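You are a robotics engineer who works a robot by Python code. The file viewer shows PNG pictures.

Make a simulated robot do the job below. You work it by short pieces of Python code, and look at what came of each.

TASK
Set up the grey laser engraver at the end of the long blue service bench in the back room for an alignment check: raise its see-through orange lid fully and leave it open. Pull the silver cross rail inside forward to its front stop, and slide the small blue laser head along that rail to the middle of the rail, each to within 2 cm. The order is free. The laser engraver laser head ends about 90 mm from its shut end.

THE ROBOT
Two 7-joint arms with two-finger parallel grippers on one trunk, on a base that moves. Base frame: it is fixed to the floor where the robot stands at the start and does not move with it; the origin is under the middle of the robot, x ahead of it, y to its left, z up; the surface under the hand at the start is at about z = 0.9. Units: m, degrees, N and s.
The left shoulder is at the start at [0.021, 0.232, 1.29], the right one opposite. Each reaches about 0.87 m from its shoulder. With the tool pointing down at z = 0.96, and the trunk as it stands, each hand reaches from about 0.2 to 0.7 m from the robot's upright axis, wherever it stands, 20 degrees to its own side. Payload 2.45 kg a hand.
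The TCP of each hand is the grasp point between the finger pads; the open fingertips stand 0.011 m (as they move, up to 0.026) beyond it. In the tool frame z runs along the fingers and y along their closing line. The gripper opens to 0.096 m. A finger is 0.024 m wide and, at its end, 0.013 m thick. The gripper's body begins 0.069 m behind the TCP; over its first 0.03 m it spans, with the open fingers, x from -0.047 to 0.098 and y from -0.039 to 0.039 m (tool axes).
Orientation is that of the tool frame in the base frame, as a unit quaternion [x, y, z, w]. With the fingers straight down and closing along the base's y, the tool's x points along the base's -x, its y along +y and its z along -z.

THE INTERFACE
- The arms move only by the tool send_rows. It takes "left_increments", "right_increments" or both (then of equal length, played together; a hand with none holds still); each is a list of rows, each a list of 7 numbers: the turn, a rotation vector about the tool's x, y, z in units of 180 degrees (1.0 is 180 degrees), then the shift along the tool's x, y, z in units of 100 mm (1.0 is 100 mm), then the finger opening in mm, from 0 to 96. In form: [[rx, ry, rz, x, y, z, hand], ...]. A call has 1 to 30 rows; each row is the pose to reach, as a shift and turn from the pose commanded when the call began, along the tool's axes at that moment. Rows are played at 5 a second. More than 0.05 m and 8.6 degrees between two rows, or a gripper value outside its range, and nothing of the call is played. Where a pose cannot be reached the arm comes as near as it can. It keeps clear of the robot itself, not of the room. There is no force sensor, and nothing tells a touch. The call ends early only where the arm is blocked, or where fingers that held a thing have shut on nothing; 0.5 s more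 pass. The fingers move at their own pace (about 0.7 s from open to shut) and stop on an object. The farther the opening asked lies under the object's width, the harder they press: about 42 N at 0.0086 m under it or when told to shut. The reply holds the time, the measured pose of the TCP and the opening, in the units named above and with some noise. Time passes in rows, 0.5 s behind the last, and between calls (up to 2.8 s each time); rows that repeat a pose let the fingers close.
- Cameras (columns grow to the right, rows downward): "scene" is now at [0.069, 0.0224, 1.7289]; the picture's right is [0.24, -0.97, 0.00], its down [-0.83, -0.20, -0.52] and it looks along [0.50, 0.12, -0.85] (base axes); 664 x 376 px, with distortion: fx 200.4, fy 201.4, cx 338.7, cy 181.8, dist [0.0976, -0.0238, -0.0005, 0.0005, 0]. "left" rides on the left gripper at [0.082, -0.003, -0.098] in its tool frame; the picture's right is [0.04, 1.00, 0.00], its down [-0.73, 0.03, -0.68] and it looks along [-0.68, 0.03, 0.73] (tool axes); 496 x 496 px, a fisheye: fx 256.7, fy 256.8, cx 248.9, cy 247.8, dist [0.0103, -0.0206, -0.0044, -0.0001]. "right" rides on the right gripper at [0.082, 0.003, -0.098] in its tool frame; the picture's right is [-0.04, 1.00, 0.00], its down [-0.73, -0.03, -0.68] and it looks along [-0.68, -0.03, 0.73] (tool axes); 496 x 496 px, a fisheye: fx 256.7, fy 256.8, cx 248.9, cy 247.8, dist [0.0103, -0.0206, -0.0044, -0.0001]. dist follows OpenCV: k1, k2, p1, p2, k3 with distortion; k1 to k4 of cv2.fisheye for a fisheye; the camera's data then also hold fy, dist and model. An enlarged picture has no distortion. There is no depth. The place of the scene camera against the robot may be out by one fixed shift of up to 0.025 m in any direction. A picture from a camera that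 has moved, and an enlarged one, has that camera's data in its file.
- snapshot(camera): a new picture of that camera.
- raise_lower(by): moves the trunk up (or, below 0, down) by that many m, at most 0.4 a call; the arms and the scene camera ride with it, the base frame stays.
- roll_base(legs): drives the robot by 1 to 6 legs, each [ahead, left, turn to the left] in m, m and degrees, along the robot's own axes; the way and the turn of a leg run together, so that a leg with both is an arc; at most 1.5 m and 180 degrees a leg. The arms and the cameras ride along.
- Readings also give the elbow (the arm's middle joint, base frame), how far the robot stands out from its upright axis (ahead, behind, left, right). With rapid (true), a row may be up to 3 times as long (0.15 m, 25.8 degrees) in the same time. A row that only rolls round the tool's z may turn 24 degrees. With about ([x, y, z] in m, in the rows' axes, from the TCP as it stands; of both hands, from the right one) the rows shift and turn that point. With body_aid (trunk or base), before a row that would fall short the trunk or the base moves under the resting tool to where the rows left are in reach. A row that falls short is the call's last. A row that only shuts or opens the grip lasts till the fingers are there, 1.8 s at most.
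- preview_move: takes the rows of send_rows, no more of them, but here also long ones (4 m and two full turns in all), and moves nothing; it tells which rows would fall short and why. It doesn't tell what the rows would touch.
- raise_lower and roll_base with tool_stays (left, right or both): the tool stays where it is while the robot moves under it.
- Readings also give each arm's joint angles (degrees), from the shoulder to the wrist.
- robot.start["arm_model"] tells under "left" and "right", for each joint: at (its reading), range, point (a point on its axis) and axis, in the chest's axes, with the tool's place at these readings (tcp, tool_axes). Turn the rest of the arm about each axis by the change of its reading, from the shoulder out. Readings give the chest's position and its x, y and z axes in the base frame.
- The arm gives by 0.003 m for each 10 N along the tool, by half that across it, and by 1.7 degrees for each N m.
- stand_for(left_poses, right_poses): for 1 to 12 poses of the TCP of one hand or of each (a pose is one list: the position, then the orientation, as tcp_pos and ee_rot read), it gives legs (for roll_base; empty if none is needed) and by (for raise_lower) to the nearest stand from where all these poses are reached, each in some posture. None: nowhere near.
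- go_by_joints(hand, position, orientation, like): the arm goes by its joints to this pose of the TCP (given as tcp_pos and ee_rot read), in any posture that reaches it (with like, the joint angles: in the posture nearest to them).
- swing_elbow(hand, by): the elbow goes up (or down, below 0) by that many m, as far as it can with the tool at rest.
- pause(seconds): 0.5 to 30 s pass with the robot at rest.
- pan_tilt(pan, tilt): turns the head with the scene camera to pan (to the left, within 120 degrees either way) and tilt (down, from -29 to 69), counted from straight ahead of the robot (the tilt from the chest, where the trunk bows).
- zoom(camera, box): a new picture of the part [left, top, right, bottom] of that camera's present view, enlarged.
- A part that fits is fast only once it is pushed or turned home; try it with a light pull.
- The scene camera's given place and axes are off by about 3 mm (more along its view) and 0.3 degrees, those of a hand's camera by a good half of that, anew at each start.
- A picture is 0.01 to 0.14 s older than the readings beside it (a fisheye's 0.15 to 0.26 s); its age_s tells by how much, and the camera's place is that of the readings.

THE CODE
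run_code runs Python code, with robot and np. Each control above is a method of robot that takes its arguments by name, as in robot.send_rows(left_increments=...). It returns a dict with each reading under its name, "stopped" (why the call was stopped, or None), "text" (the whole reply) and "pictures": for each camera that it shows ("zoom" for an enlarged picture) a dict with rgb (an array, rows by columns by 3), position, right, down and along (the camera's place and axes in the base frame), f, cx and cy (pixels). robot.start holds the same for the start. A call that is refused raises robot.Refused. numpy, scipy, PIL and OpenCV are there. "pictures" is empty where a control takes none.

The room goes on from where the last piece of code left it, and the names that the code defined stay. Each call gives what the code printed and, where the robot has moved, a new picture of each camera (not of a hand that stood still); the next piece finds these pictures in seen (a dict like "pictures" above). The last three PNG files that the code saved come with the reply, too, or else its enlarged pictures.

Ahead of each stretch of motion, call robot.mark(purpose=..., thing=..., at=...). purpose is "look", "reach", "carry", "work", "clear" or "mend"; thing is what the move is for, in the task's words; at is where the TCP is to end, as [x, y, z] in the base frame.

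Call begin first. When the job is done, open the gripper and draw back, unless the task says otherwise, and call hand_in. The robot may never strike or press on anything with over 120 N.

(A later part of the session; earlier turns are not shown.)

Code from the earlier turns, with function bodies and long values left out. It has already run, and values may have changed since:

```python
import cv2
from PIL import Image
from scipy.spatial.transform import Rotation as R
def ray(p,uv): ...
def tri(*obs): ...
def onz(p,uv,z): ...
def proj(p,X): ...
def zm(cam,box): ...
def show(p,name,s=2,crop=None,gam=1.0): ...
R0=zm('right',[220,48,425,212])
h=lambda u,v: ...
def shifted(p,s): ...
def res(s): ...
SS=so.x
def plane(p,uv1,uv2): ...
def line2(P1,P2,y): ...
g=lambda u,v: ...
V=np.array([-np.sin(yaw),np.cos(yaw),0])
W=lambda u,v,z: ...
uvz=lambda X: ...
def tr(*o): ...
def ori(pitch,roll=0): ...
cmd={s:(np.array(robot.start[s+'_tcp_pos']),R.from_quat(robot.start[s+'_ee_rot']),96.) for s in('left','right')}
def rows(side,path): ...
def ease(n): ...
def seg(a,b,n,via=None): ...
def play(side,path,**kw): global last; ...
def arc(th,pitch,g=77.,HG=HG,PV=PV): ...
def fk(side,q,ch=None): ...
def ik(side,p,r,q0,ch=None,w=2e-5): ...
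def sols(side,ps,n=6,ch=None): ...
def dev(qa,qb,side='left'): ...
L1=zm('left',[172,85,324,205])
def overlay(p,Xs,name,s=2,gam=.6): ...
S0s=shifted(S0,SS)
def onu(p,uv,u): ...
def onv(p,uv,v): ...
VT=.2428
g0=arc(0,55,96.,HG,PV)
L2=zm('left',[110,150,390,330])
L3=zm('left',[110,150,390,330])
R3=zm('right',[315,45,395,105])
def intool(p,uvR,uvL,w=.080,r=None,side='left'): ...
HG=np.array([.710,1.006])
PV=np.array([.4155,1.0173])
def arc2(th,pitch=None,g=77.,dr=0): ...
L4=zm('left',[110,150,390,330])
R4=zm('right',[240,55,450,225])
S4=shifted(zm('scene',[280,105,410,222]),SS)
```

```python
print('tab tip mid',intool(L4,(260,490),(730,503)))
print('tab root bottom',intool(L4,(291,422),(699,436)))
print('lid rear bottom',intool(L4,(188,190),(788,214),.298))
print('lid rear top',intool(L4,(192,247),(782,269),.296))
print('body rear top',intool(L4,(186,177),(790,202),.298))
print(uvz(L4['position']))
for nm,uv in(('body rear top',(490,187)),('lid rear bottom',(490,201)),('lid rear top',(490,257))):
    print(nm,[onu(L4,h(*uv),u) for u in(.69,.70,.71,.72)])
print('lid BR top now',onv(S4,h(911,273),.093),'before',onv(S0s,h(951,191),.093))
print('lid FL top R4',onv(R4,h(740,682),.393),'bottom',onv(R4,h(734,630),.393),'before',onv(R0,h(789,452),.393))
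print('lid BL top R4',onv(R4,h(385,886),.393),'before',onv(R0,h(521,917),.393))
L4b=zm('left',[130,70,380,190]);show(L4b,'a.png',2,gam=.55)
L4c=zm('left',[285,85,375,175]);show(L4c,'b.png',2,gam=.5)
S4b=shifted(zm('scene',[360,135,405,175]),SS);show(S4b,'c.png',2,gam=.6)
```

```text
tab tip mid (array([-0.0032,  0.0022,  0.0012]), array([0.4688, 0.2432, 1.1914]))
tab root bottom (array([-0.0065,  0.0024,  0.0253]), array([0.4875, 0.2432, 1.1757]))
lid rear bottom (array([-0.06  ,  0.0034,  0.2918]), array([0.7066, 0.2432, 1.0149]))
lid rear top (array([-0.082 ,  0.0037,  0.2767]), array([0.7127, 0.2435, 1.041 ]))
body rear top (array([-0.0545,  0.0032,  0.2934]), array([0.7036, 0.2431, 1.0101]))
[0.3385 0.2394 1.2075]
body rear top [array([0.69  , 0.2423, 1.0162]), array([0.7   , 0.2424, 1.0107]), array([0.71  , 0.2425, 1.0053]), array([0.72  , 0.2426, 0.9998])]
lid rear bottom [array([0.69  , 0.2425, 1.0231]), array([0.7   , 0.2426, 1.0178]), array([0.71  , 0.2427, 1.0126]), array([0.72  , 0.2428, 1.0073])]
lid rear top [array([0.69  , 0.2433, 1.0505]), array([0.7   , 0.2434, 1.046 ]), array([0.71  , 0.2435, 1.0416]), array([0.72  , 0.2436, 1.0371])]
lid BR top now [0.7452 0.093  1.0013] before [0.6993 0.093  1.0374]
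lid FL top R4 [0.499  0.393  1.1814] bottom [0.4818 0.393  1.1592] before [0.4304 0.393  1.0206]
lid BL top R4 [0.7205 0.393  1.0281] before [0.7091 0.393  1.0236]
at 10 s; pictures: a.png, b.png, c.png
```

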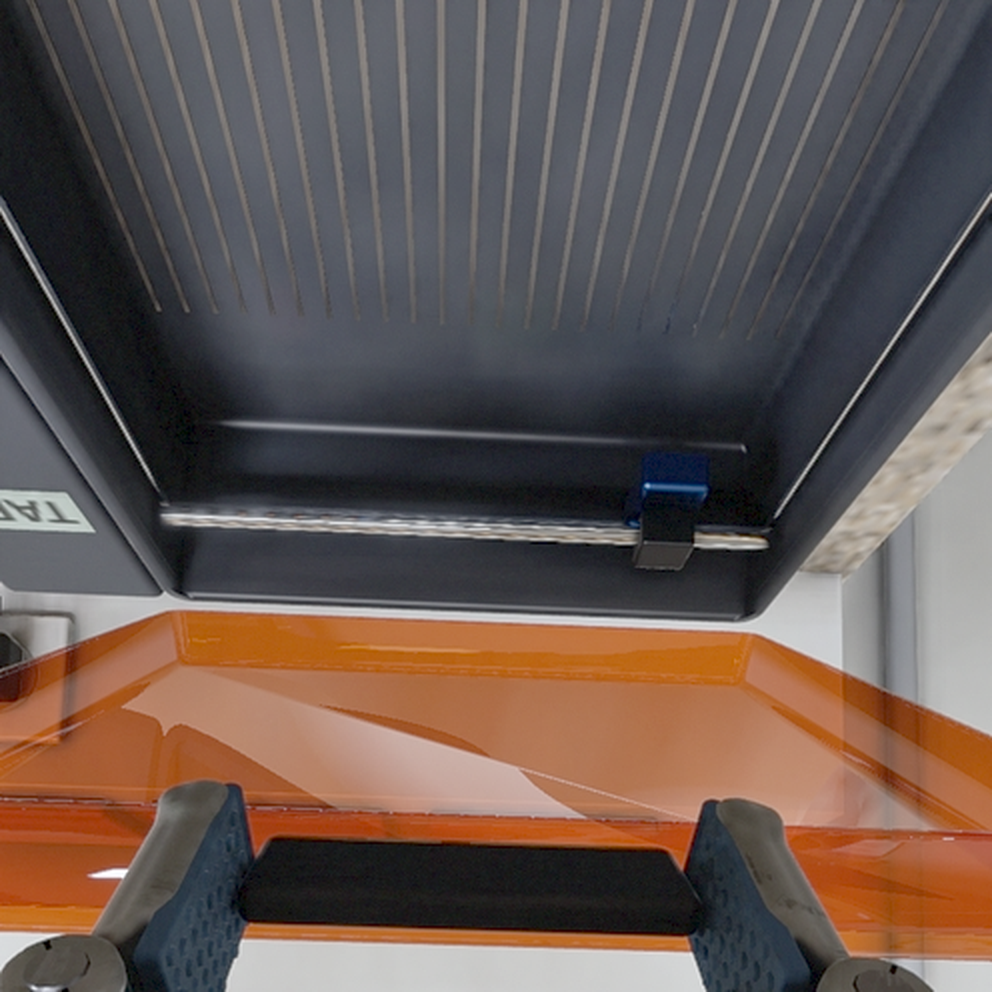

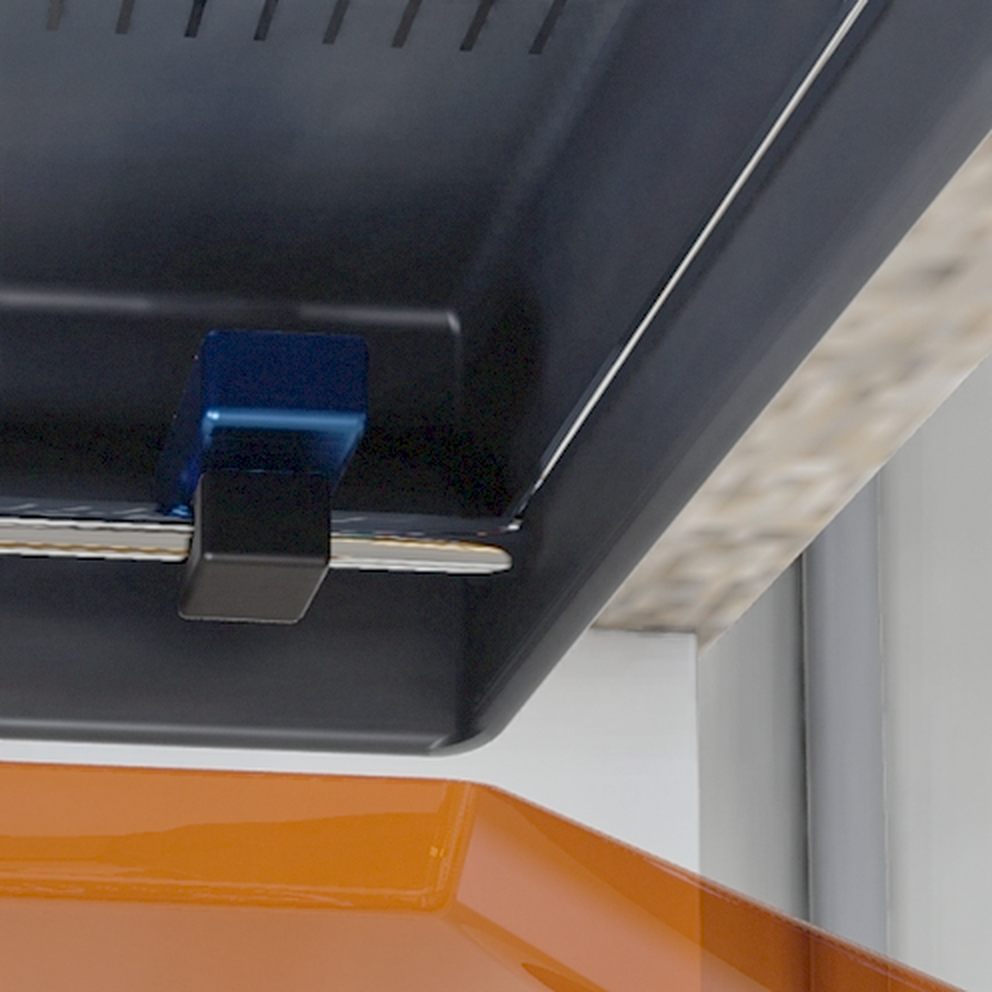

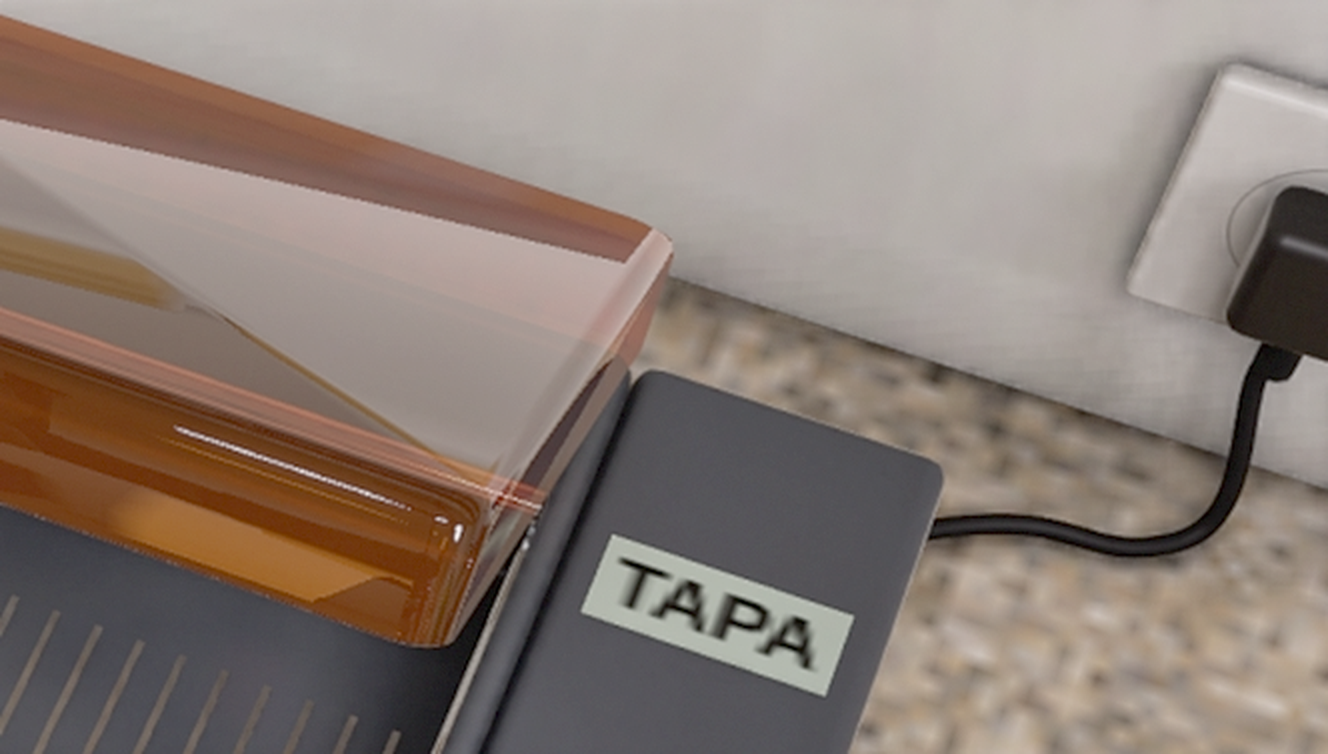

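```python
HG=np.array([.719,1.009]);VT=.2422
def arc2(th,pitch=None,g=77.,dr=0):
    pitch=np.interp(th,[34.6,110],[47.3,24]) if pitch is None else pitch
    a=np.radians(th);d=PV-HG+np.array([-dr,0]);s=np.clip((th-45)/45,0,1)
    off=np.array([-.004,0,.007])*(1-s)+np.array([-.0015,0,.007])*s
    u=HG[0]+d[0]*np.cos(a)+d[1]*np.sin(a);z=HG[1]-d[0]*np.sin(a)+d[1]*np.cos(a)
    r=ori(pitch);return (W(u,VT,z)-r.apply(off),r,g)
print(robot.preview_move(left_increments=rows('left',[arc2(t) for t in range(40,120,5)]))['text'])
play('left',[arc2(34.6+(75-34.6)*s) for s in ease(12)])
L5=zm('left',[110,150,390,330]);show(L5,'a.png',2,gam=.55)
R5=zm('right',[240,75,470,285]);show(R5,'b.png',2,gam=.6)
S5=shifted(zm('scene',[280,85,410,222]),SS);show(S5,'c.png',2,gam=.6)
```

```text
left hand would fall short: row 16 (row 16: the arm is stretched; short by 0.02 m and 0.0 degrees; no clear posture reaches the last pose from here; it does with the base 0.1 m ahead and 0.0 to the left; with body_aid the robot looks for a place from which the rows are in reach)
stopped None tcp [0.6427 0.2405 1.3026] err [ 0.0013 -0.0017 -0.0038] rot err [0.17 1.49 0.18] grip 0.0803 q [76.1, 23.6, -43.7, 91.4, 37.9, -87.0, 34.1] elbow [0.3382, 0.3505, 1.233] chest [0.0094, 0.0006, 1.2891]
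at 13 s; pictures: scene, right, left, a.png, b.png, c.png
```

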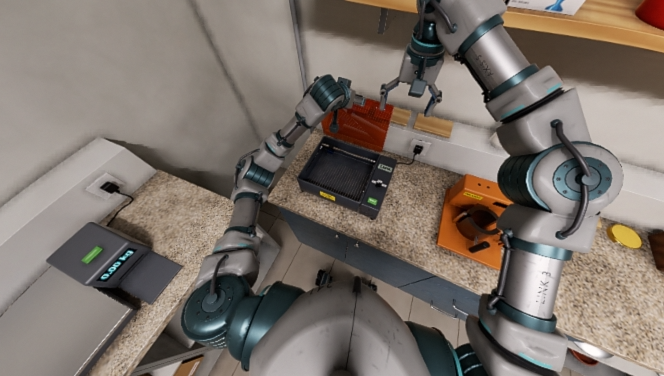

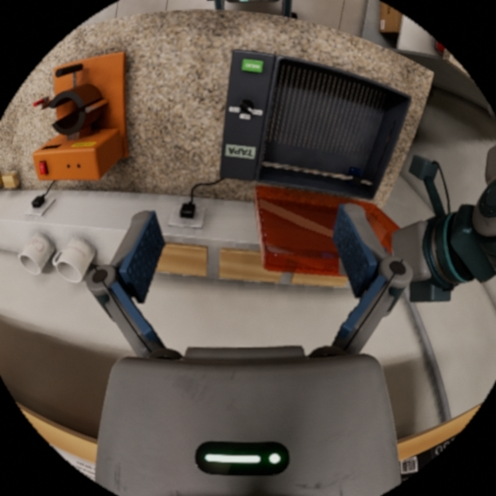

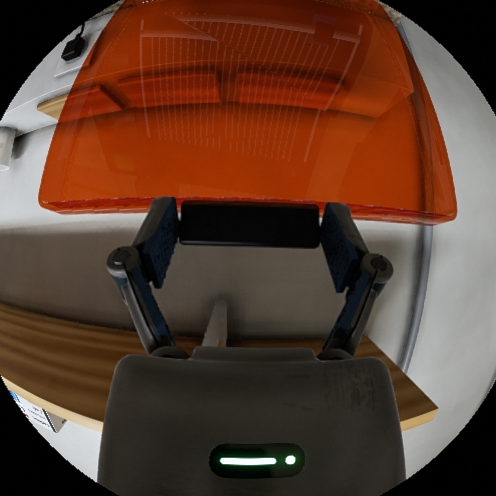

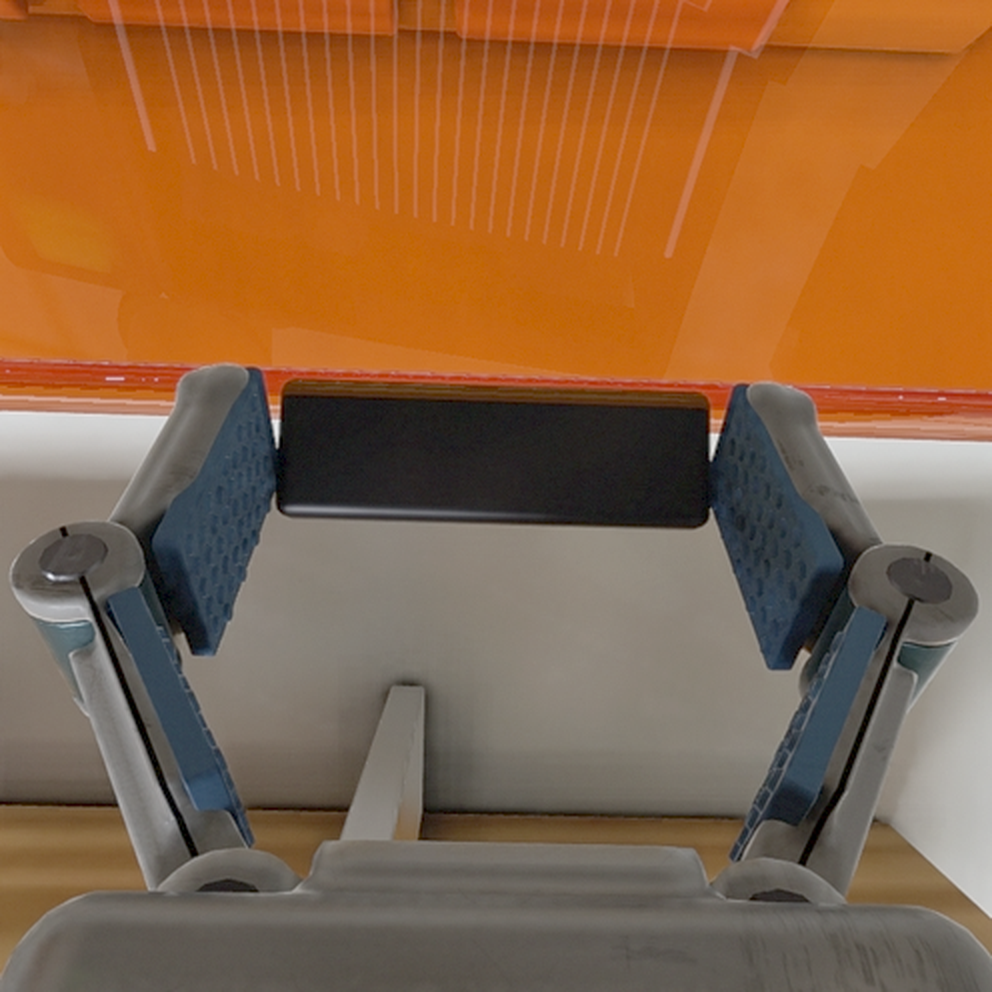

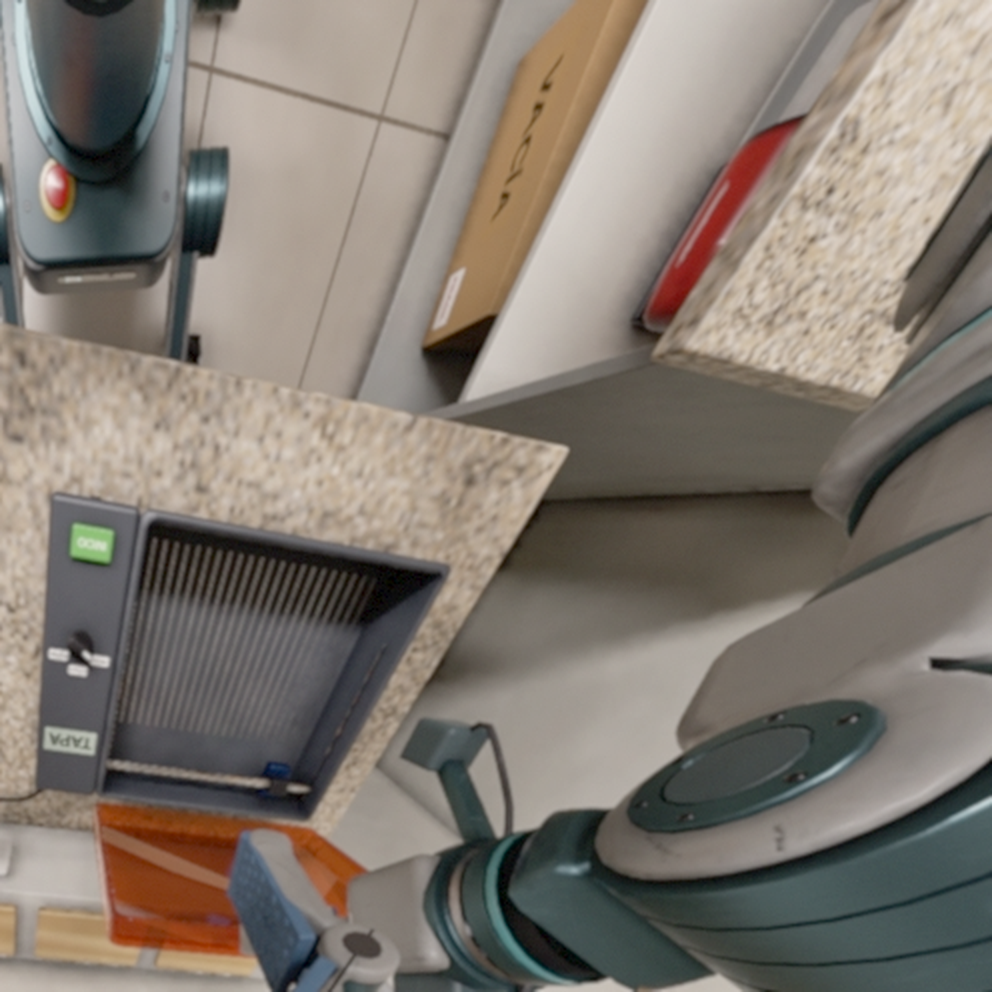

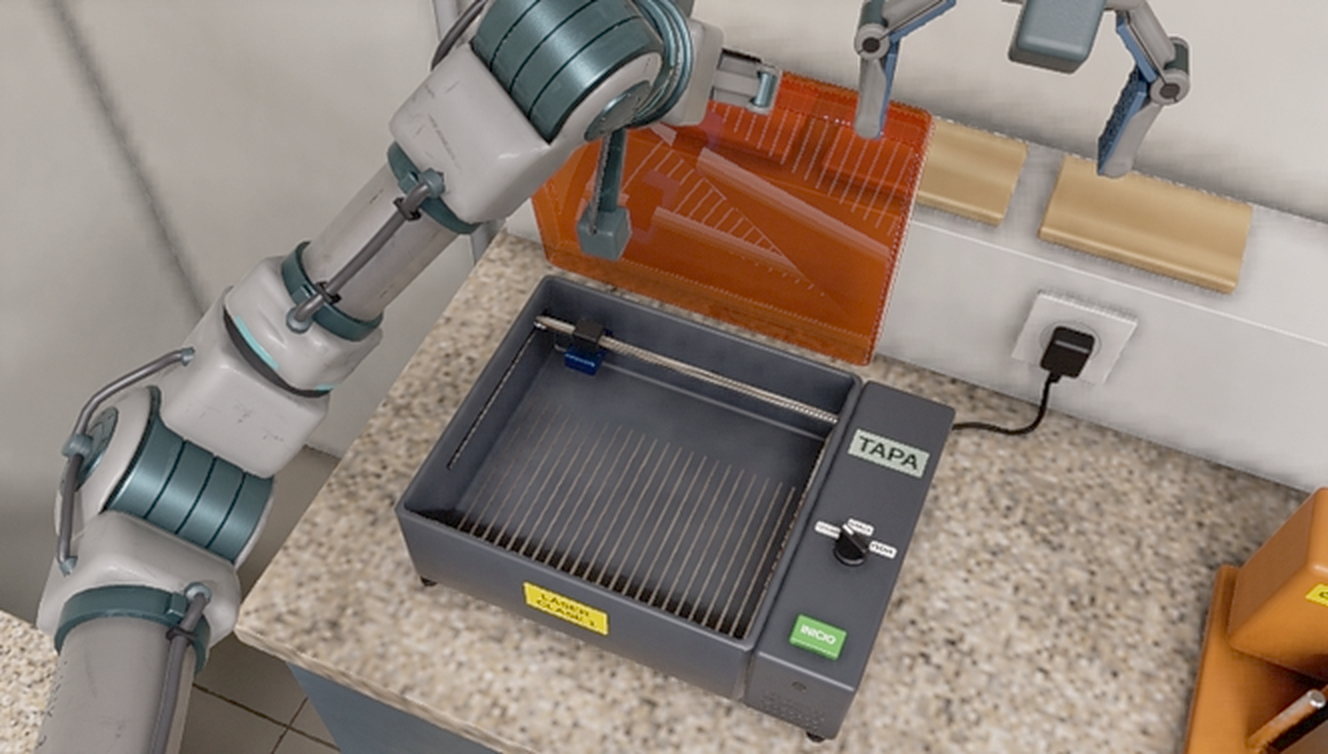

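```python
a_=intool(L5,(276,508),(710,520));print('tab tip under',a_)
print('tab root bottom',intool(L5,(282,388),(709,400)))
print('lid front bottom edge',intool(seen['left'] ,(39*2,203*2),(457*2,212*2),.299))
def ang(X):
    d=np.array([X[0],X[2]])-HG;return round(float(np.degrees(np.arctan2(d[1],-d[0]))),2),round(float(np.linalg.norm(d)),4)
print(ang(a_[1]))
# engraver body check against first pictures
print(onz(S0s,h(883,585),1.01),onz(S5,h(819,635),1.01),onz(S0s,h(338,512),.9),onz(S5,h(428,582),.9))
print(np.array(last['left_joint angles']),uvz(fk('left',last['left_joint angles'])[2][5]))
```

```text
tab tip under (array([-0.0133,  0.0013,  0.0086]), array([0.6575, 0.2417, 1.3082]))
tab root bottom (array([0.0017, 0.0012, 0.0256]), array([0.6624, 0.2416, 1.2861]))
lid front bottom edge (array([0.0088, 0.0019, 0.024 ]), array([0.6568, 0.2423, 1.2813]))
(78.38, 0.3055)
[ 0.455  -0.0261  1.01  ] [ 0.4553 -0.0265  1.01  ] [0.4812 0.3003 0.9   ] [0.4816 0.3011 0.9   ]
[ 76.1  23.6 -43.7  91.4  37.9 -87.   34.1] [0.4682 0.239  1.4284]
at 13 s; pictures: none, as the robot has not moved
```

```python
HG=np.array([.714,1.008]);off5=np.array([-.010,0,.013])
Pm=np.array(last['left_tcp_pos']);Qm=R.from_quat(last['left_ee_rot'])
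c5=uvz(Pm+Qm.apply(off5));a5,r5=ang(c5);print(c5,a5,r5)
def arc3(th,pitch,g=77.,r=None):
    r=r or r5-.0005;a=np.radians(th-78+a5);o=ori(pitch)
    return (W(HG[0]-r*np.cos(a),.2418,HG[1]+r*np.sin(a))-o.apply(off5),o,g)
play('left',[arc3(78+9*s,35.5+5*s) for s in ease(5)])
L6=zm('left',[110,150,390,330]);show(L6,'a.png',2,gam=.55)
S6=shifted(zm('scene',[280,85,410,222]),SS);show(S6,'c.png',2,gam=.6)
```

```text
[0.6591 0.2404 1.303 ] 79.46 0.3001
stopped None tcp [0.6899 0.2408 1.308 ] err [ 0.0004 -0.001  -0.0003] rot err [0.29 0.28 0.21] grip 0.0794 q [82.8, 17.4, -45.6, 73.1, 40.8, -83.9, 27.6] elbow [0.3563, 0.314, 1.2659] chest [0.0079, 0.0009, 1.2899]
at 15 s; pictures: scene, left, a.png, c.png
```

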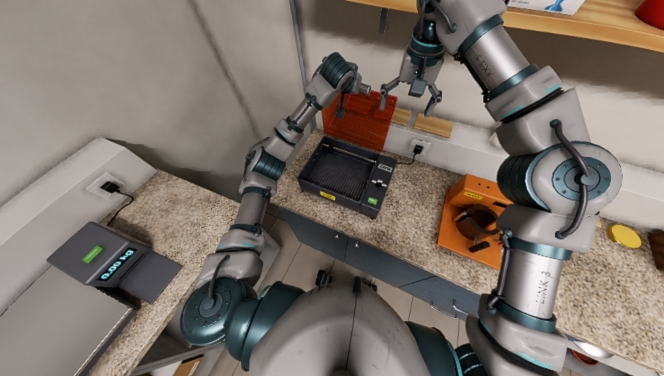

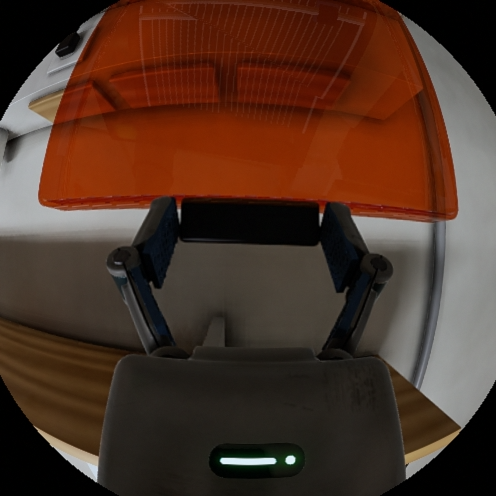

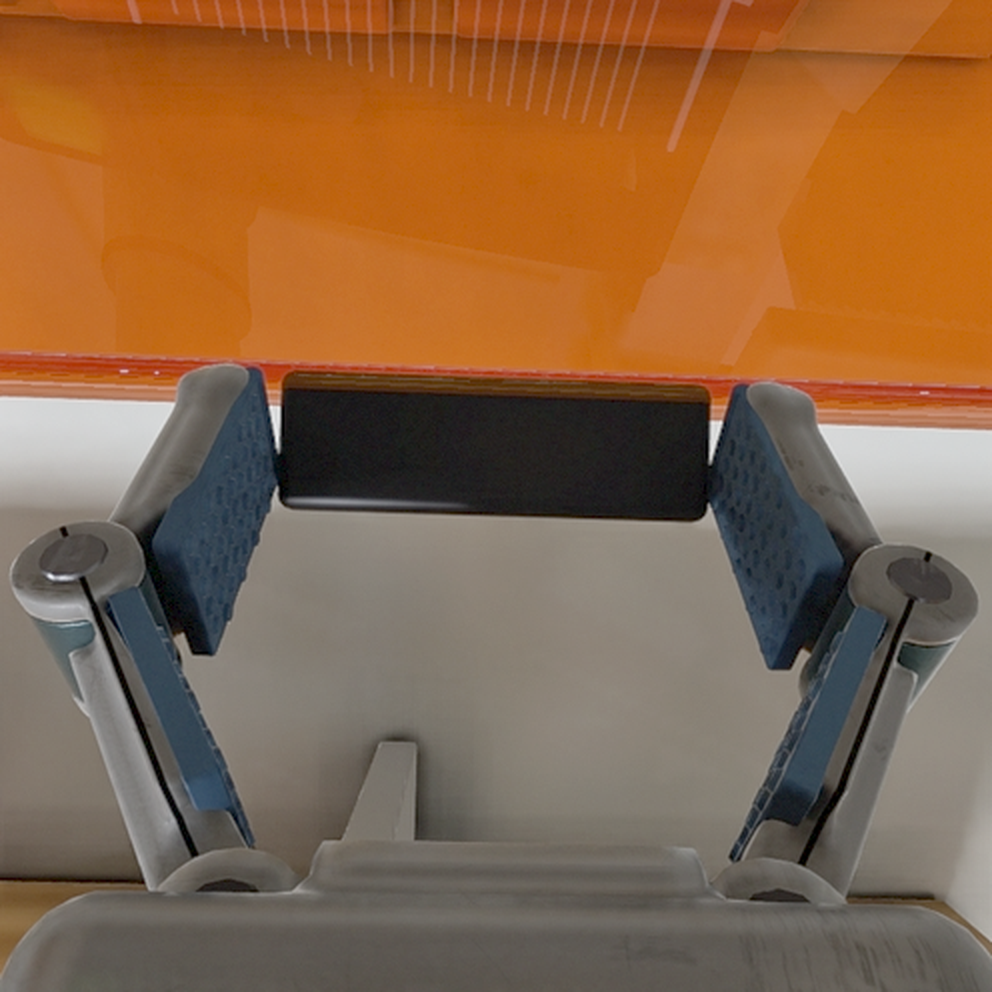

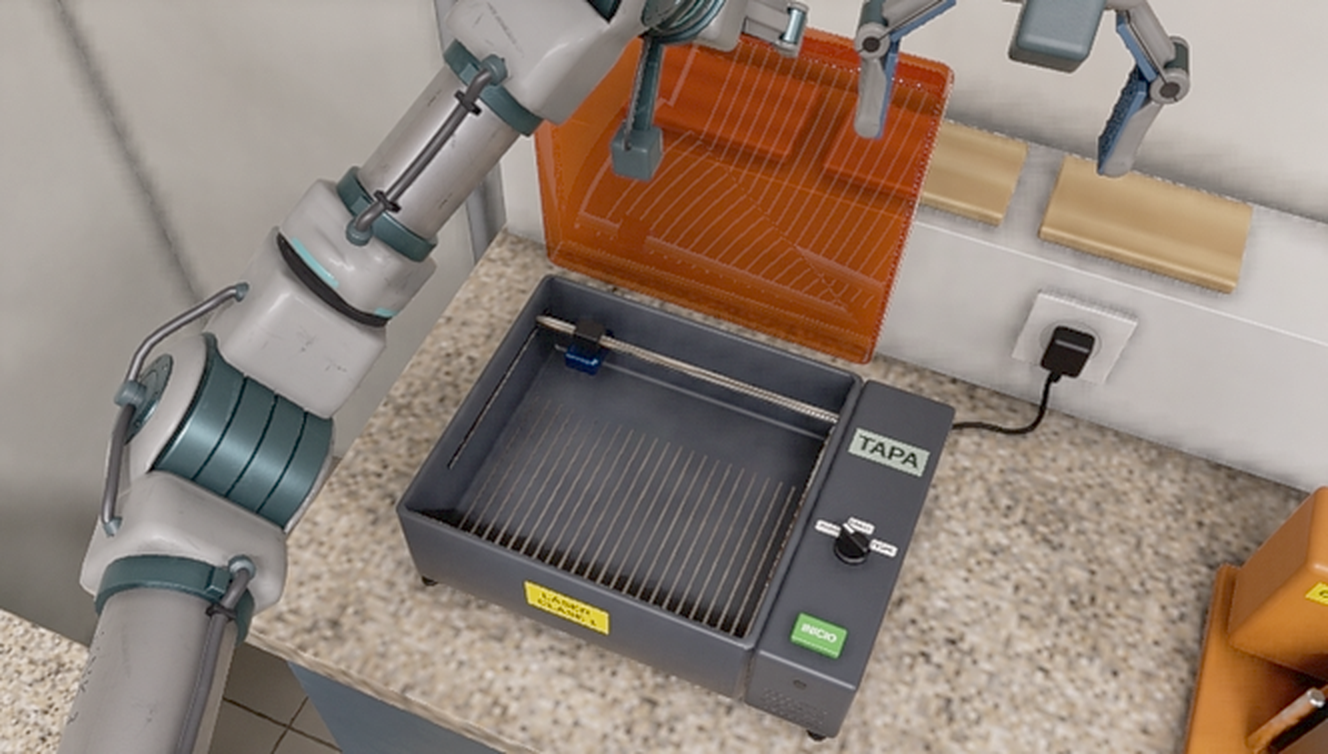

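```python
print('tab tip under',intool(L6,(278,499),(708,513)))
play('left',[arc3(87+6*s,40.5-1.5*s,r=r5-.0005-.001*s) for s in ease(4)])
L7=zm('left',[110,150,390,330]);show(L7,'a.png',2,gam=.55)
S7=shifted(zm('scene',[280,85,410,222]),SS);show(S7,'c.png',2,gam=.6)
```

```text
tab tip under (array([-0.0136,  0.001 ,  0.009 ]), array([0.7056, 0.2417, 1.3124]))
stopped None tcp [0.7208 0.2401 1.3071] err [-0.0001 -0.0017  0.001 ] rot err [0.02 0.55 0.12] grip 0.0802 q [84.6, 14.0, -45.9, 63.9, 39.5, -78.5, 24.3] elbow [0.3637, 0.2943, 1.2767] chest [0.0072, -0.0011, 1.289]
at 16 s; pictures: scene, left, a.png, c.png
```

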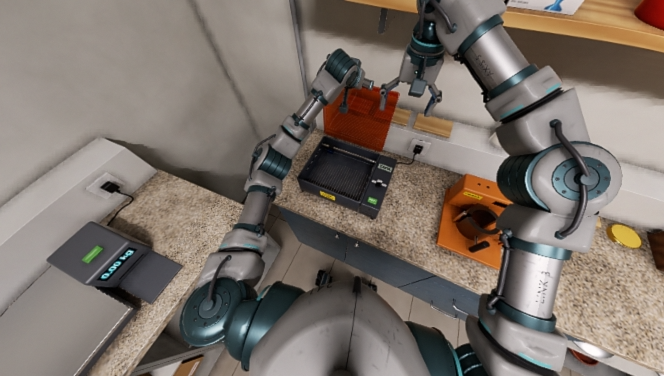

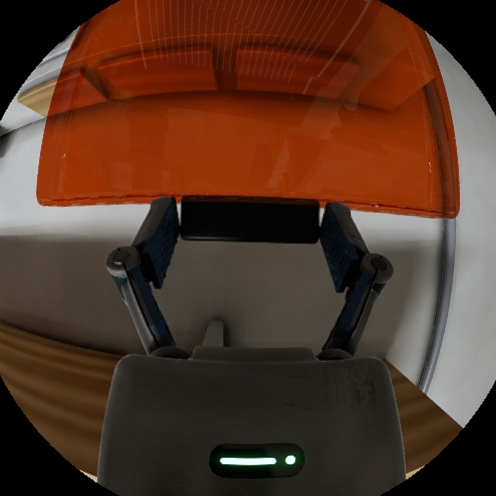

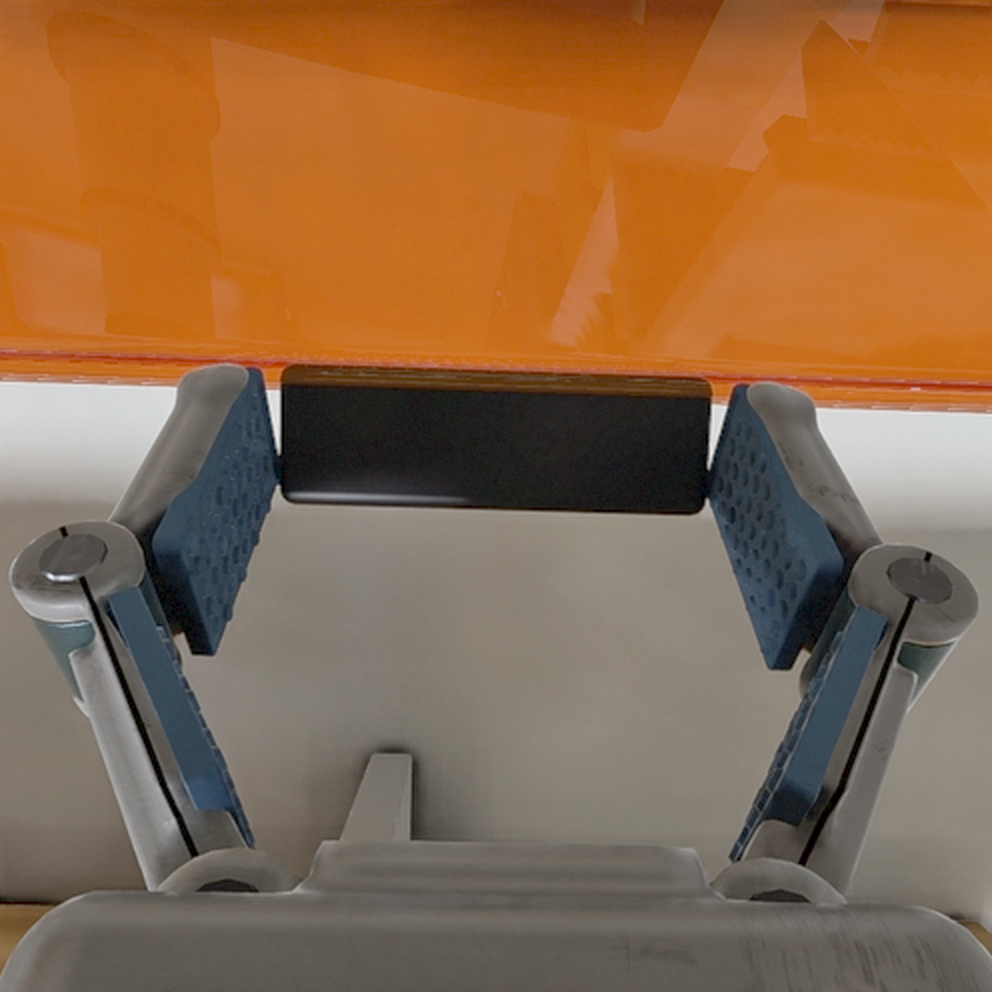

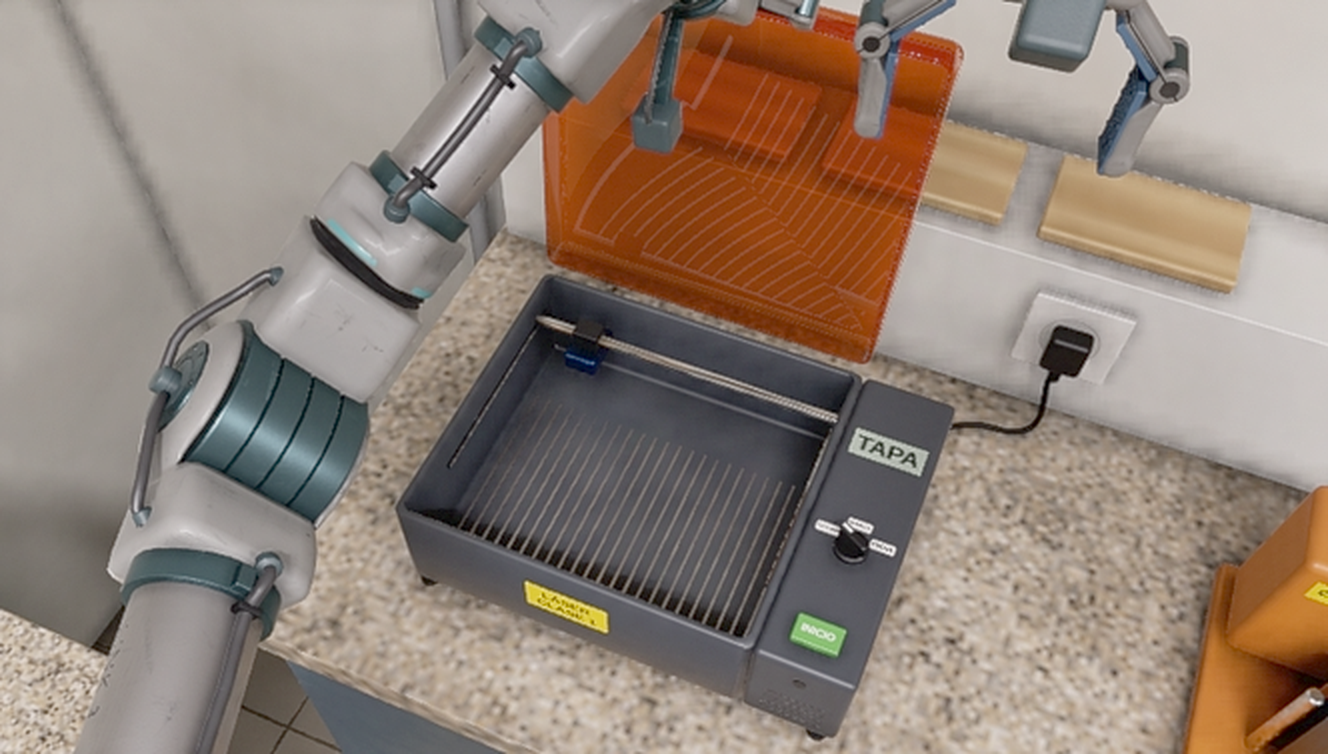

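```python
print('tab tip under',intool(L7,(280,494),(708,506)))
play('left',[arc3(93+5*s,39-2*s,r=r5-.0015) for s in ease(4)])
L8=zm('left',[110,150,390,330]);show(L8,'a.png',2,gam=.55)
S8=shifted(zm('scene',[280,85,410,222]),SS);show(S8,'c.png',2,gam=.6)
```

```text
tab tip under (array([-0.0114,  0.0026,  0.0094]), array([0.7353, 0.2426, 1.3099]))
stopped None tcp [0.739  0.2402 1.3083] err [-0.0077 -0.0016  0.0059] rot err [0.24 0.69 0.1 ] grip 0.0802 q [85.6, 11.2, -46.0, 56.6, 38.4, -73.0, 21.9] elbow [0.361, 0.2791, 1.2821] chest [0.0019, 0.0009, 1.2901]
at 17 s; pictures: scene, right, left, a.png, c.png
```

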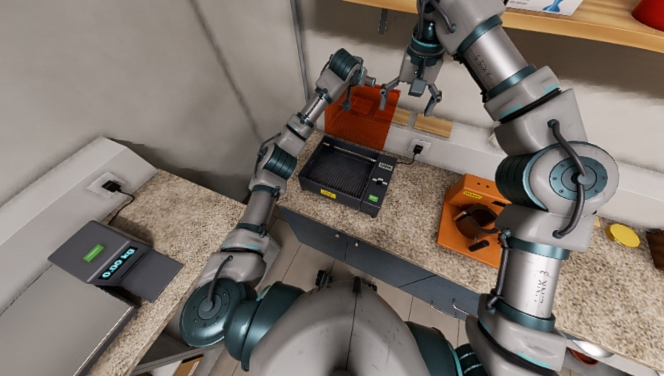

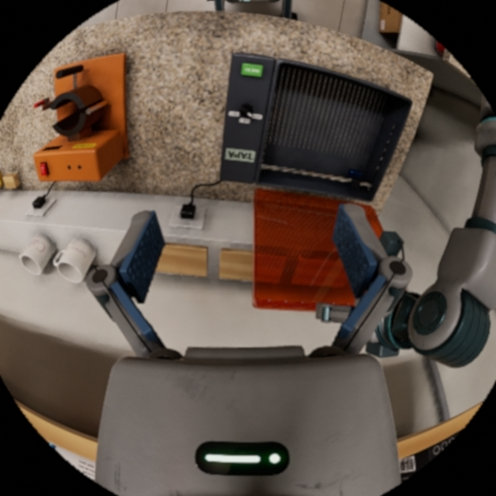

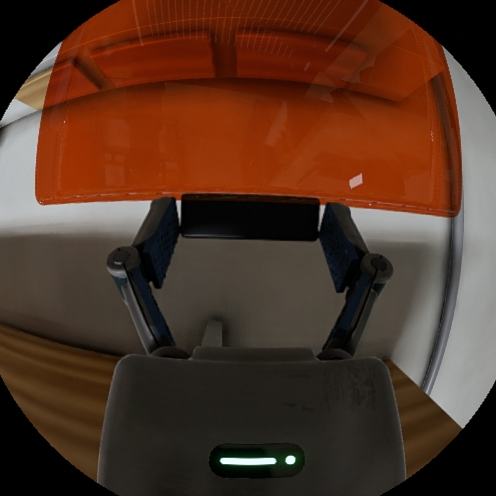

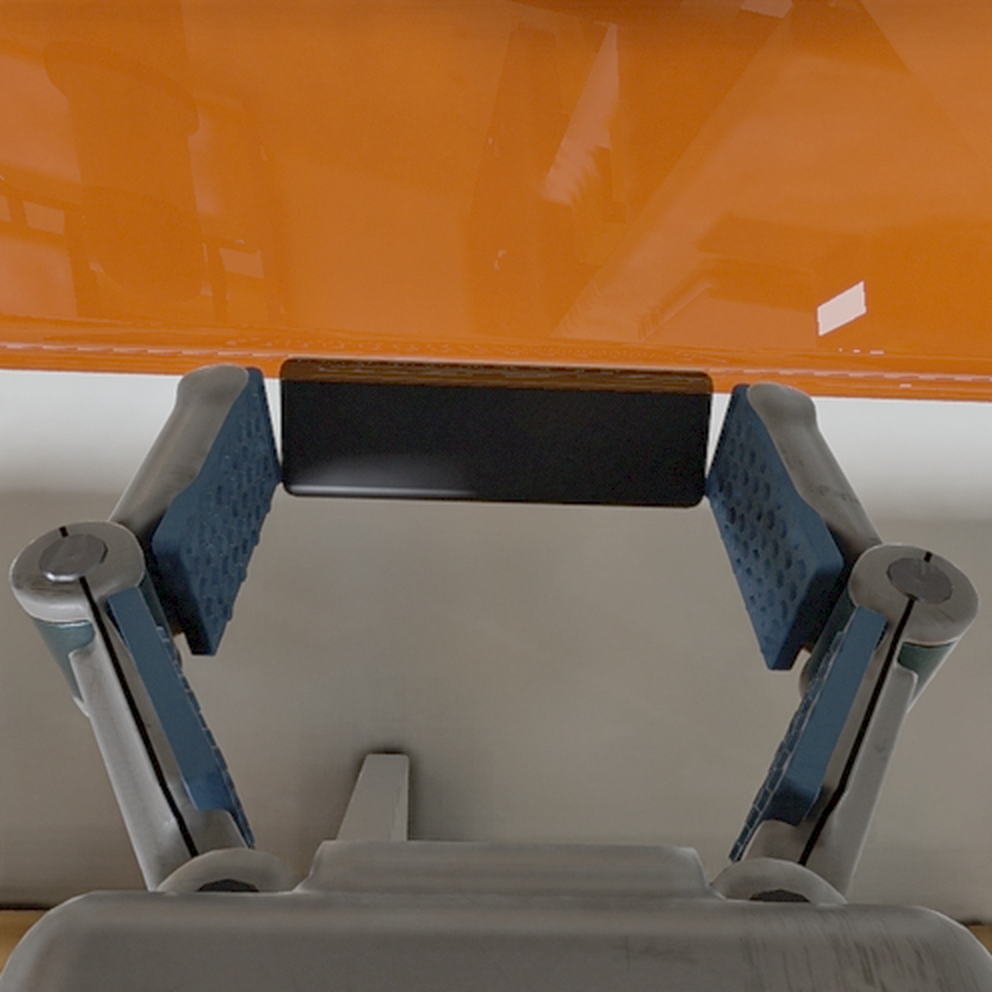

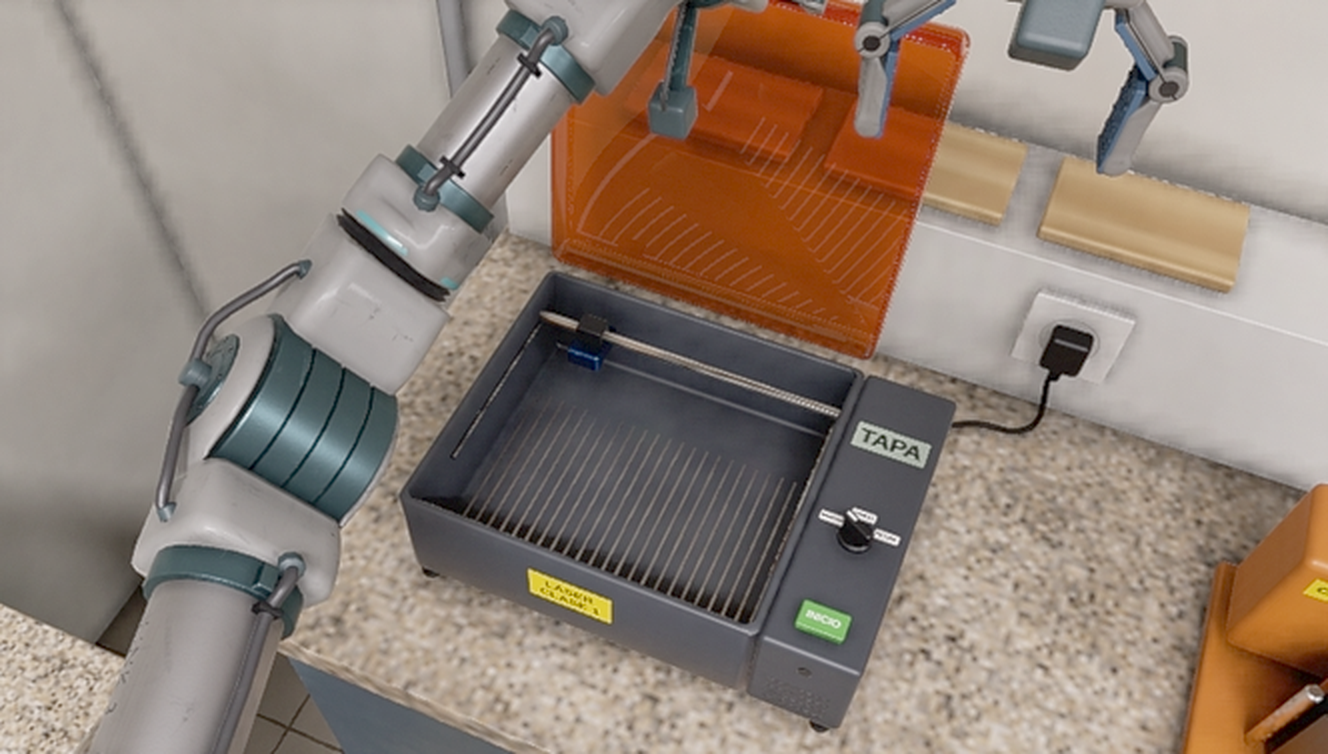

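```python
def cen(p,kind):
    a=p['rgb'].astype(int);r_,g_,b_=a[...,0],a[...,1],a[...,2]
    m=((g_>r_+35)&(g_>b_+35)) if kind=='g' else ((r_>b_+90)&(g_>b_+80)&(abs(r_-g_)<45))
    m=m.astype(np.uint8);m[:,560:]=0
    cs,_=cv2.findContours(cv2.morphologyEx(m,cv2.MORPH_CLOSE,np.ones((5,5))),cv2.RETR_EXTERNAL,cv2.CHAIN_APPROX_NONE)
    c=cv2.convexHull(max(cs,key=cv2.contourArea));M=cv2.moments(c);return M['m10']/M['m00'],M['m01']/M['m00']
for nm,p in(('0',S0s),('5',S5),('6',S6),('7',S7),('8',S8)):
    print(nm,uvz(onz(p,cen(p,'g'),1.01)),uvz(onz(p,cen(p,'y'),.955)),uvz(p['position']))
def tilt(X,deg):
    c=W(.695,0,.893);return c+R.from_rotvec(V*np.radians(deg)).apply(X-c)
Xg=onz(S7,cen(S7,'g'),1.01)
for d in(0,1,1.5,2,2.5,3):print(d,proj(S8,tilt(Xg,d)).round(1),np.round(cen(S8,'g'),1),uvz(tilt(np.array(last['left_tcp_pos']),-d)))
```

```text
0 [0.4517 0.0495 1.01  ] [0.4234 0.2391 0.955 ] [0.0649 0.0344 1.7514]
5 [0.4519 0.0497 1.01  ] [0.4246 0.2423 0.955 ] [0.0701 0.0323 1.7516]
6 [0.4521 0.0494 1.01  ] [0.4247 0.2419 0.955 ] [0.0679 0.0323 1.7514]
7 [0.4522 0.0493 1.01  ] [0.4249 0.242  0.955 ] [0.0674 0.0314 1.7514]
8 [0.461  0.0499 1.01  ] [0.4318 0.2448 0.955 ] [0.0595 0.0315 1.7517]
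0 [409.5 315.3] [411.  310.2] [0.739  0.2402 1.3083]
1 [410.4 312.8] [411.  310.2] [0.7317 0.2402 1.309 ]
1.5 [410.8 311.5] [411.  310.2] [0.7281 0.2402 1.3093]
2 [411.3 310.3] [411.  310.2] [0.7245 0.2402 1.3096]
2.5 [411.7 309. ] [411.  310.2] [0.7208 0.2402 1.3098]
3 [412.2 307.7] [411.  310.2] [0.7172 0.2402 1.31  ]
at 17 s; pictures: none, as the robot has not moved
```

```python
tgt=(W(.7255,.2412,1.308),ori(37.5),77.)
robot.mark(purpose='mend',thing='laser engraver (ease back so its front feet are down, lid at its stop)',at=tgt[0].round(4).tolist())
play('left',seg(cmd['left'],tgt,6))
S9=shifted(zm('scene',[280,85,410,222]),SS);print(uvz(onz(S9,cen(S9,'g'),1.01)),uvz(onz(S9,cen(S9,'y'),.955)))
R9=zm('right',[235,250,325,340])
robot.mark(purpose='clear',thing='orange lid of the laser engraver',at=tgt[0].round(4).tolist())
play('left',[(tgt[0],tgt[1],94.)])
L10=zm('left',[110,150,390,330]);show(L10,'a.png',2,gam=.55)
S10=shifted(zm('scene',[280,85,410,222]),SS);show(S10,'c.png',2,gam=.6);print(uvz(onz(S10,cen(S10,'g'),1.01)),uvz(onz(S10,cen(S10,'y'),.955)))
R10=zm('right',[235,250,325,340]);Image.fromarray(np.hstack([R9['rgb'],R10['rgb']])).save('b.png')
```

```text
stopped None tcp [0.7279 0.2406 1.3095] err [ 0.0024 -0.0006  0.0015] rot err [ 0.07 -0.01  0.06] grip 0.0802 q [84.0, 13.8, -45.6, 64.0, 38.1, -76.3, 24.4] elbow [0.3633, 0.2932, 1.2729] chest [0.008, -0.0002, 1.2894]
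[0.4529 0.0493 1.01  ] [0.4253 0.242  0.955 ]
stopped None tcp [0.7246 0.2412 1.3083] err [-0.0009  0.      0.0003] rot err [ 0.07 -0.01  0.06] grip 0.094 q [83.7, 14.0, -45.6, 64.5, 38.0, -76.5, 24.7] elbow [0.3589, 0.2959, 1.2715] chest [0.0079, 0.0012, 1.288]
[0.4528 0.0497 1.01  ] [0.4252 0.2424 0.955 ]
at 20 s; pictures: scene, right, left, a.png, c.png, b.png
```

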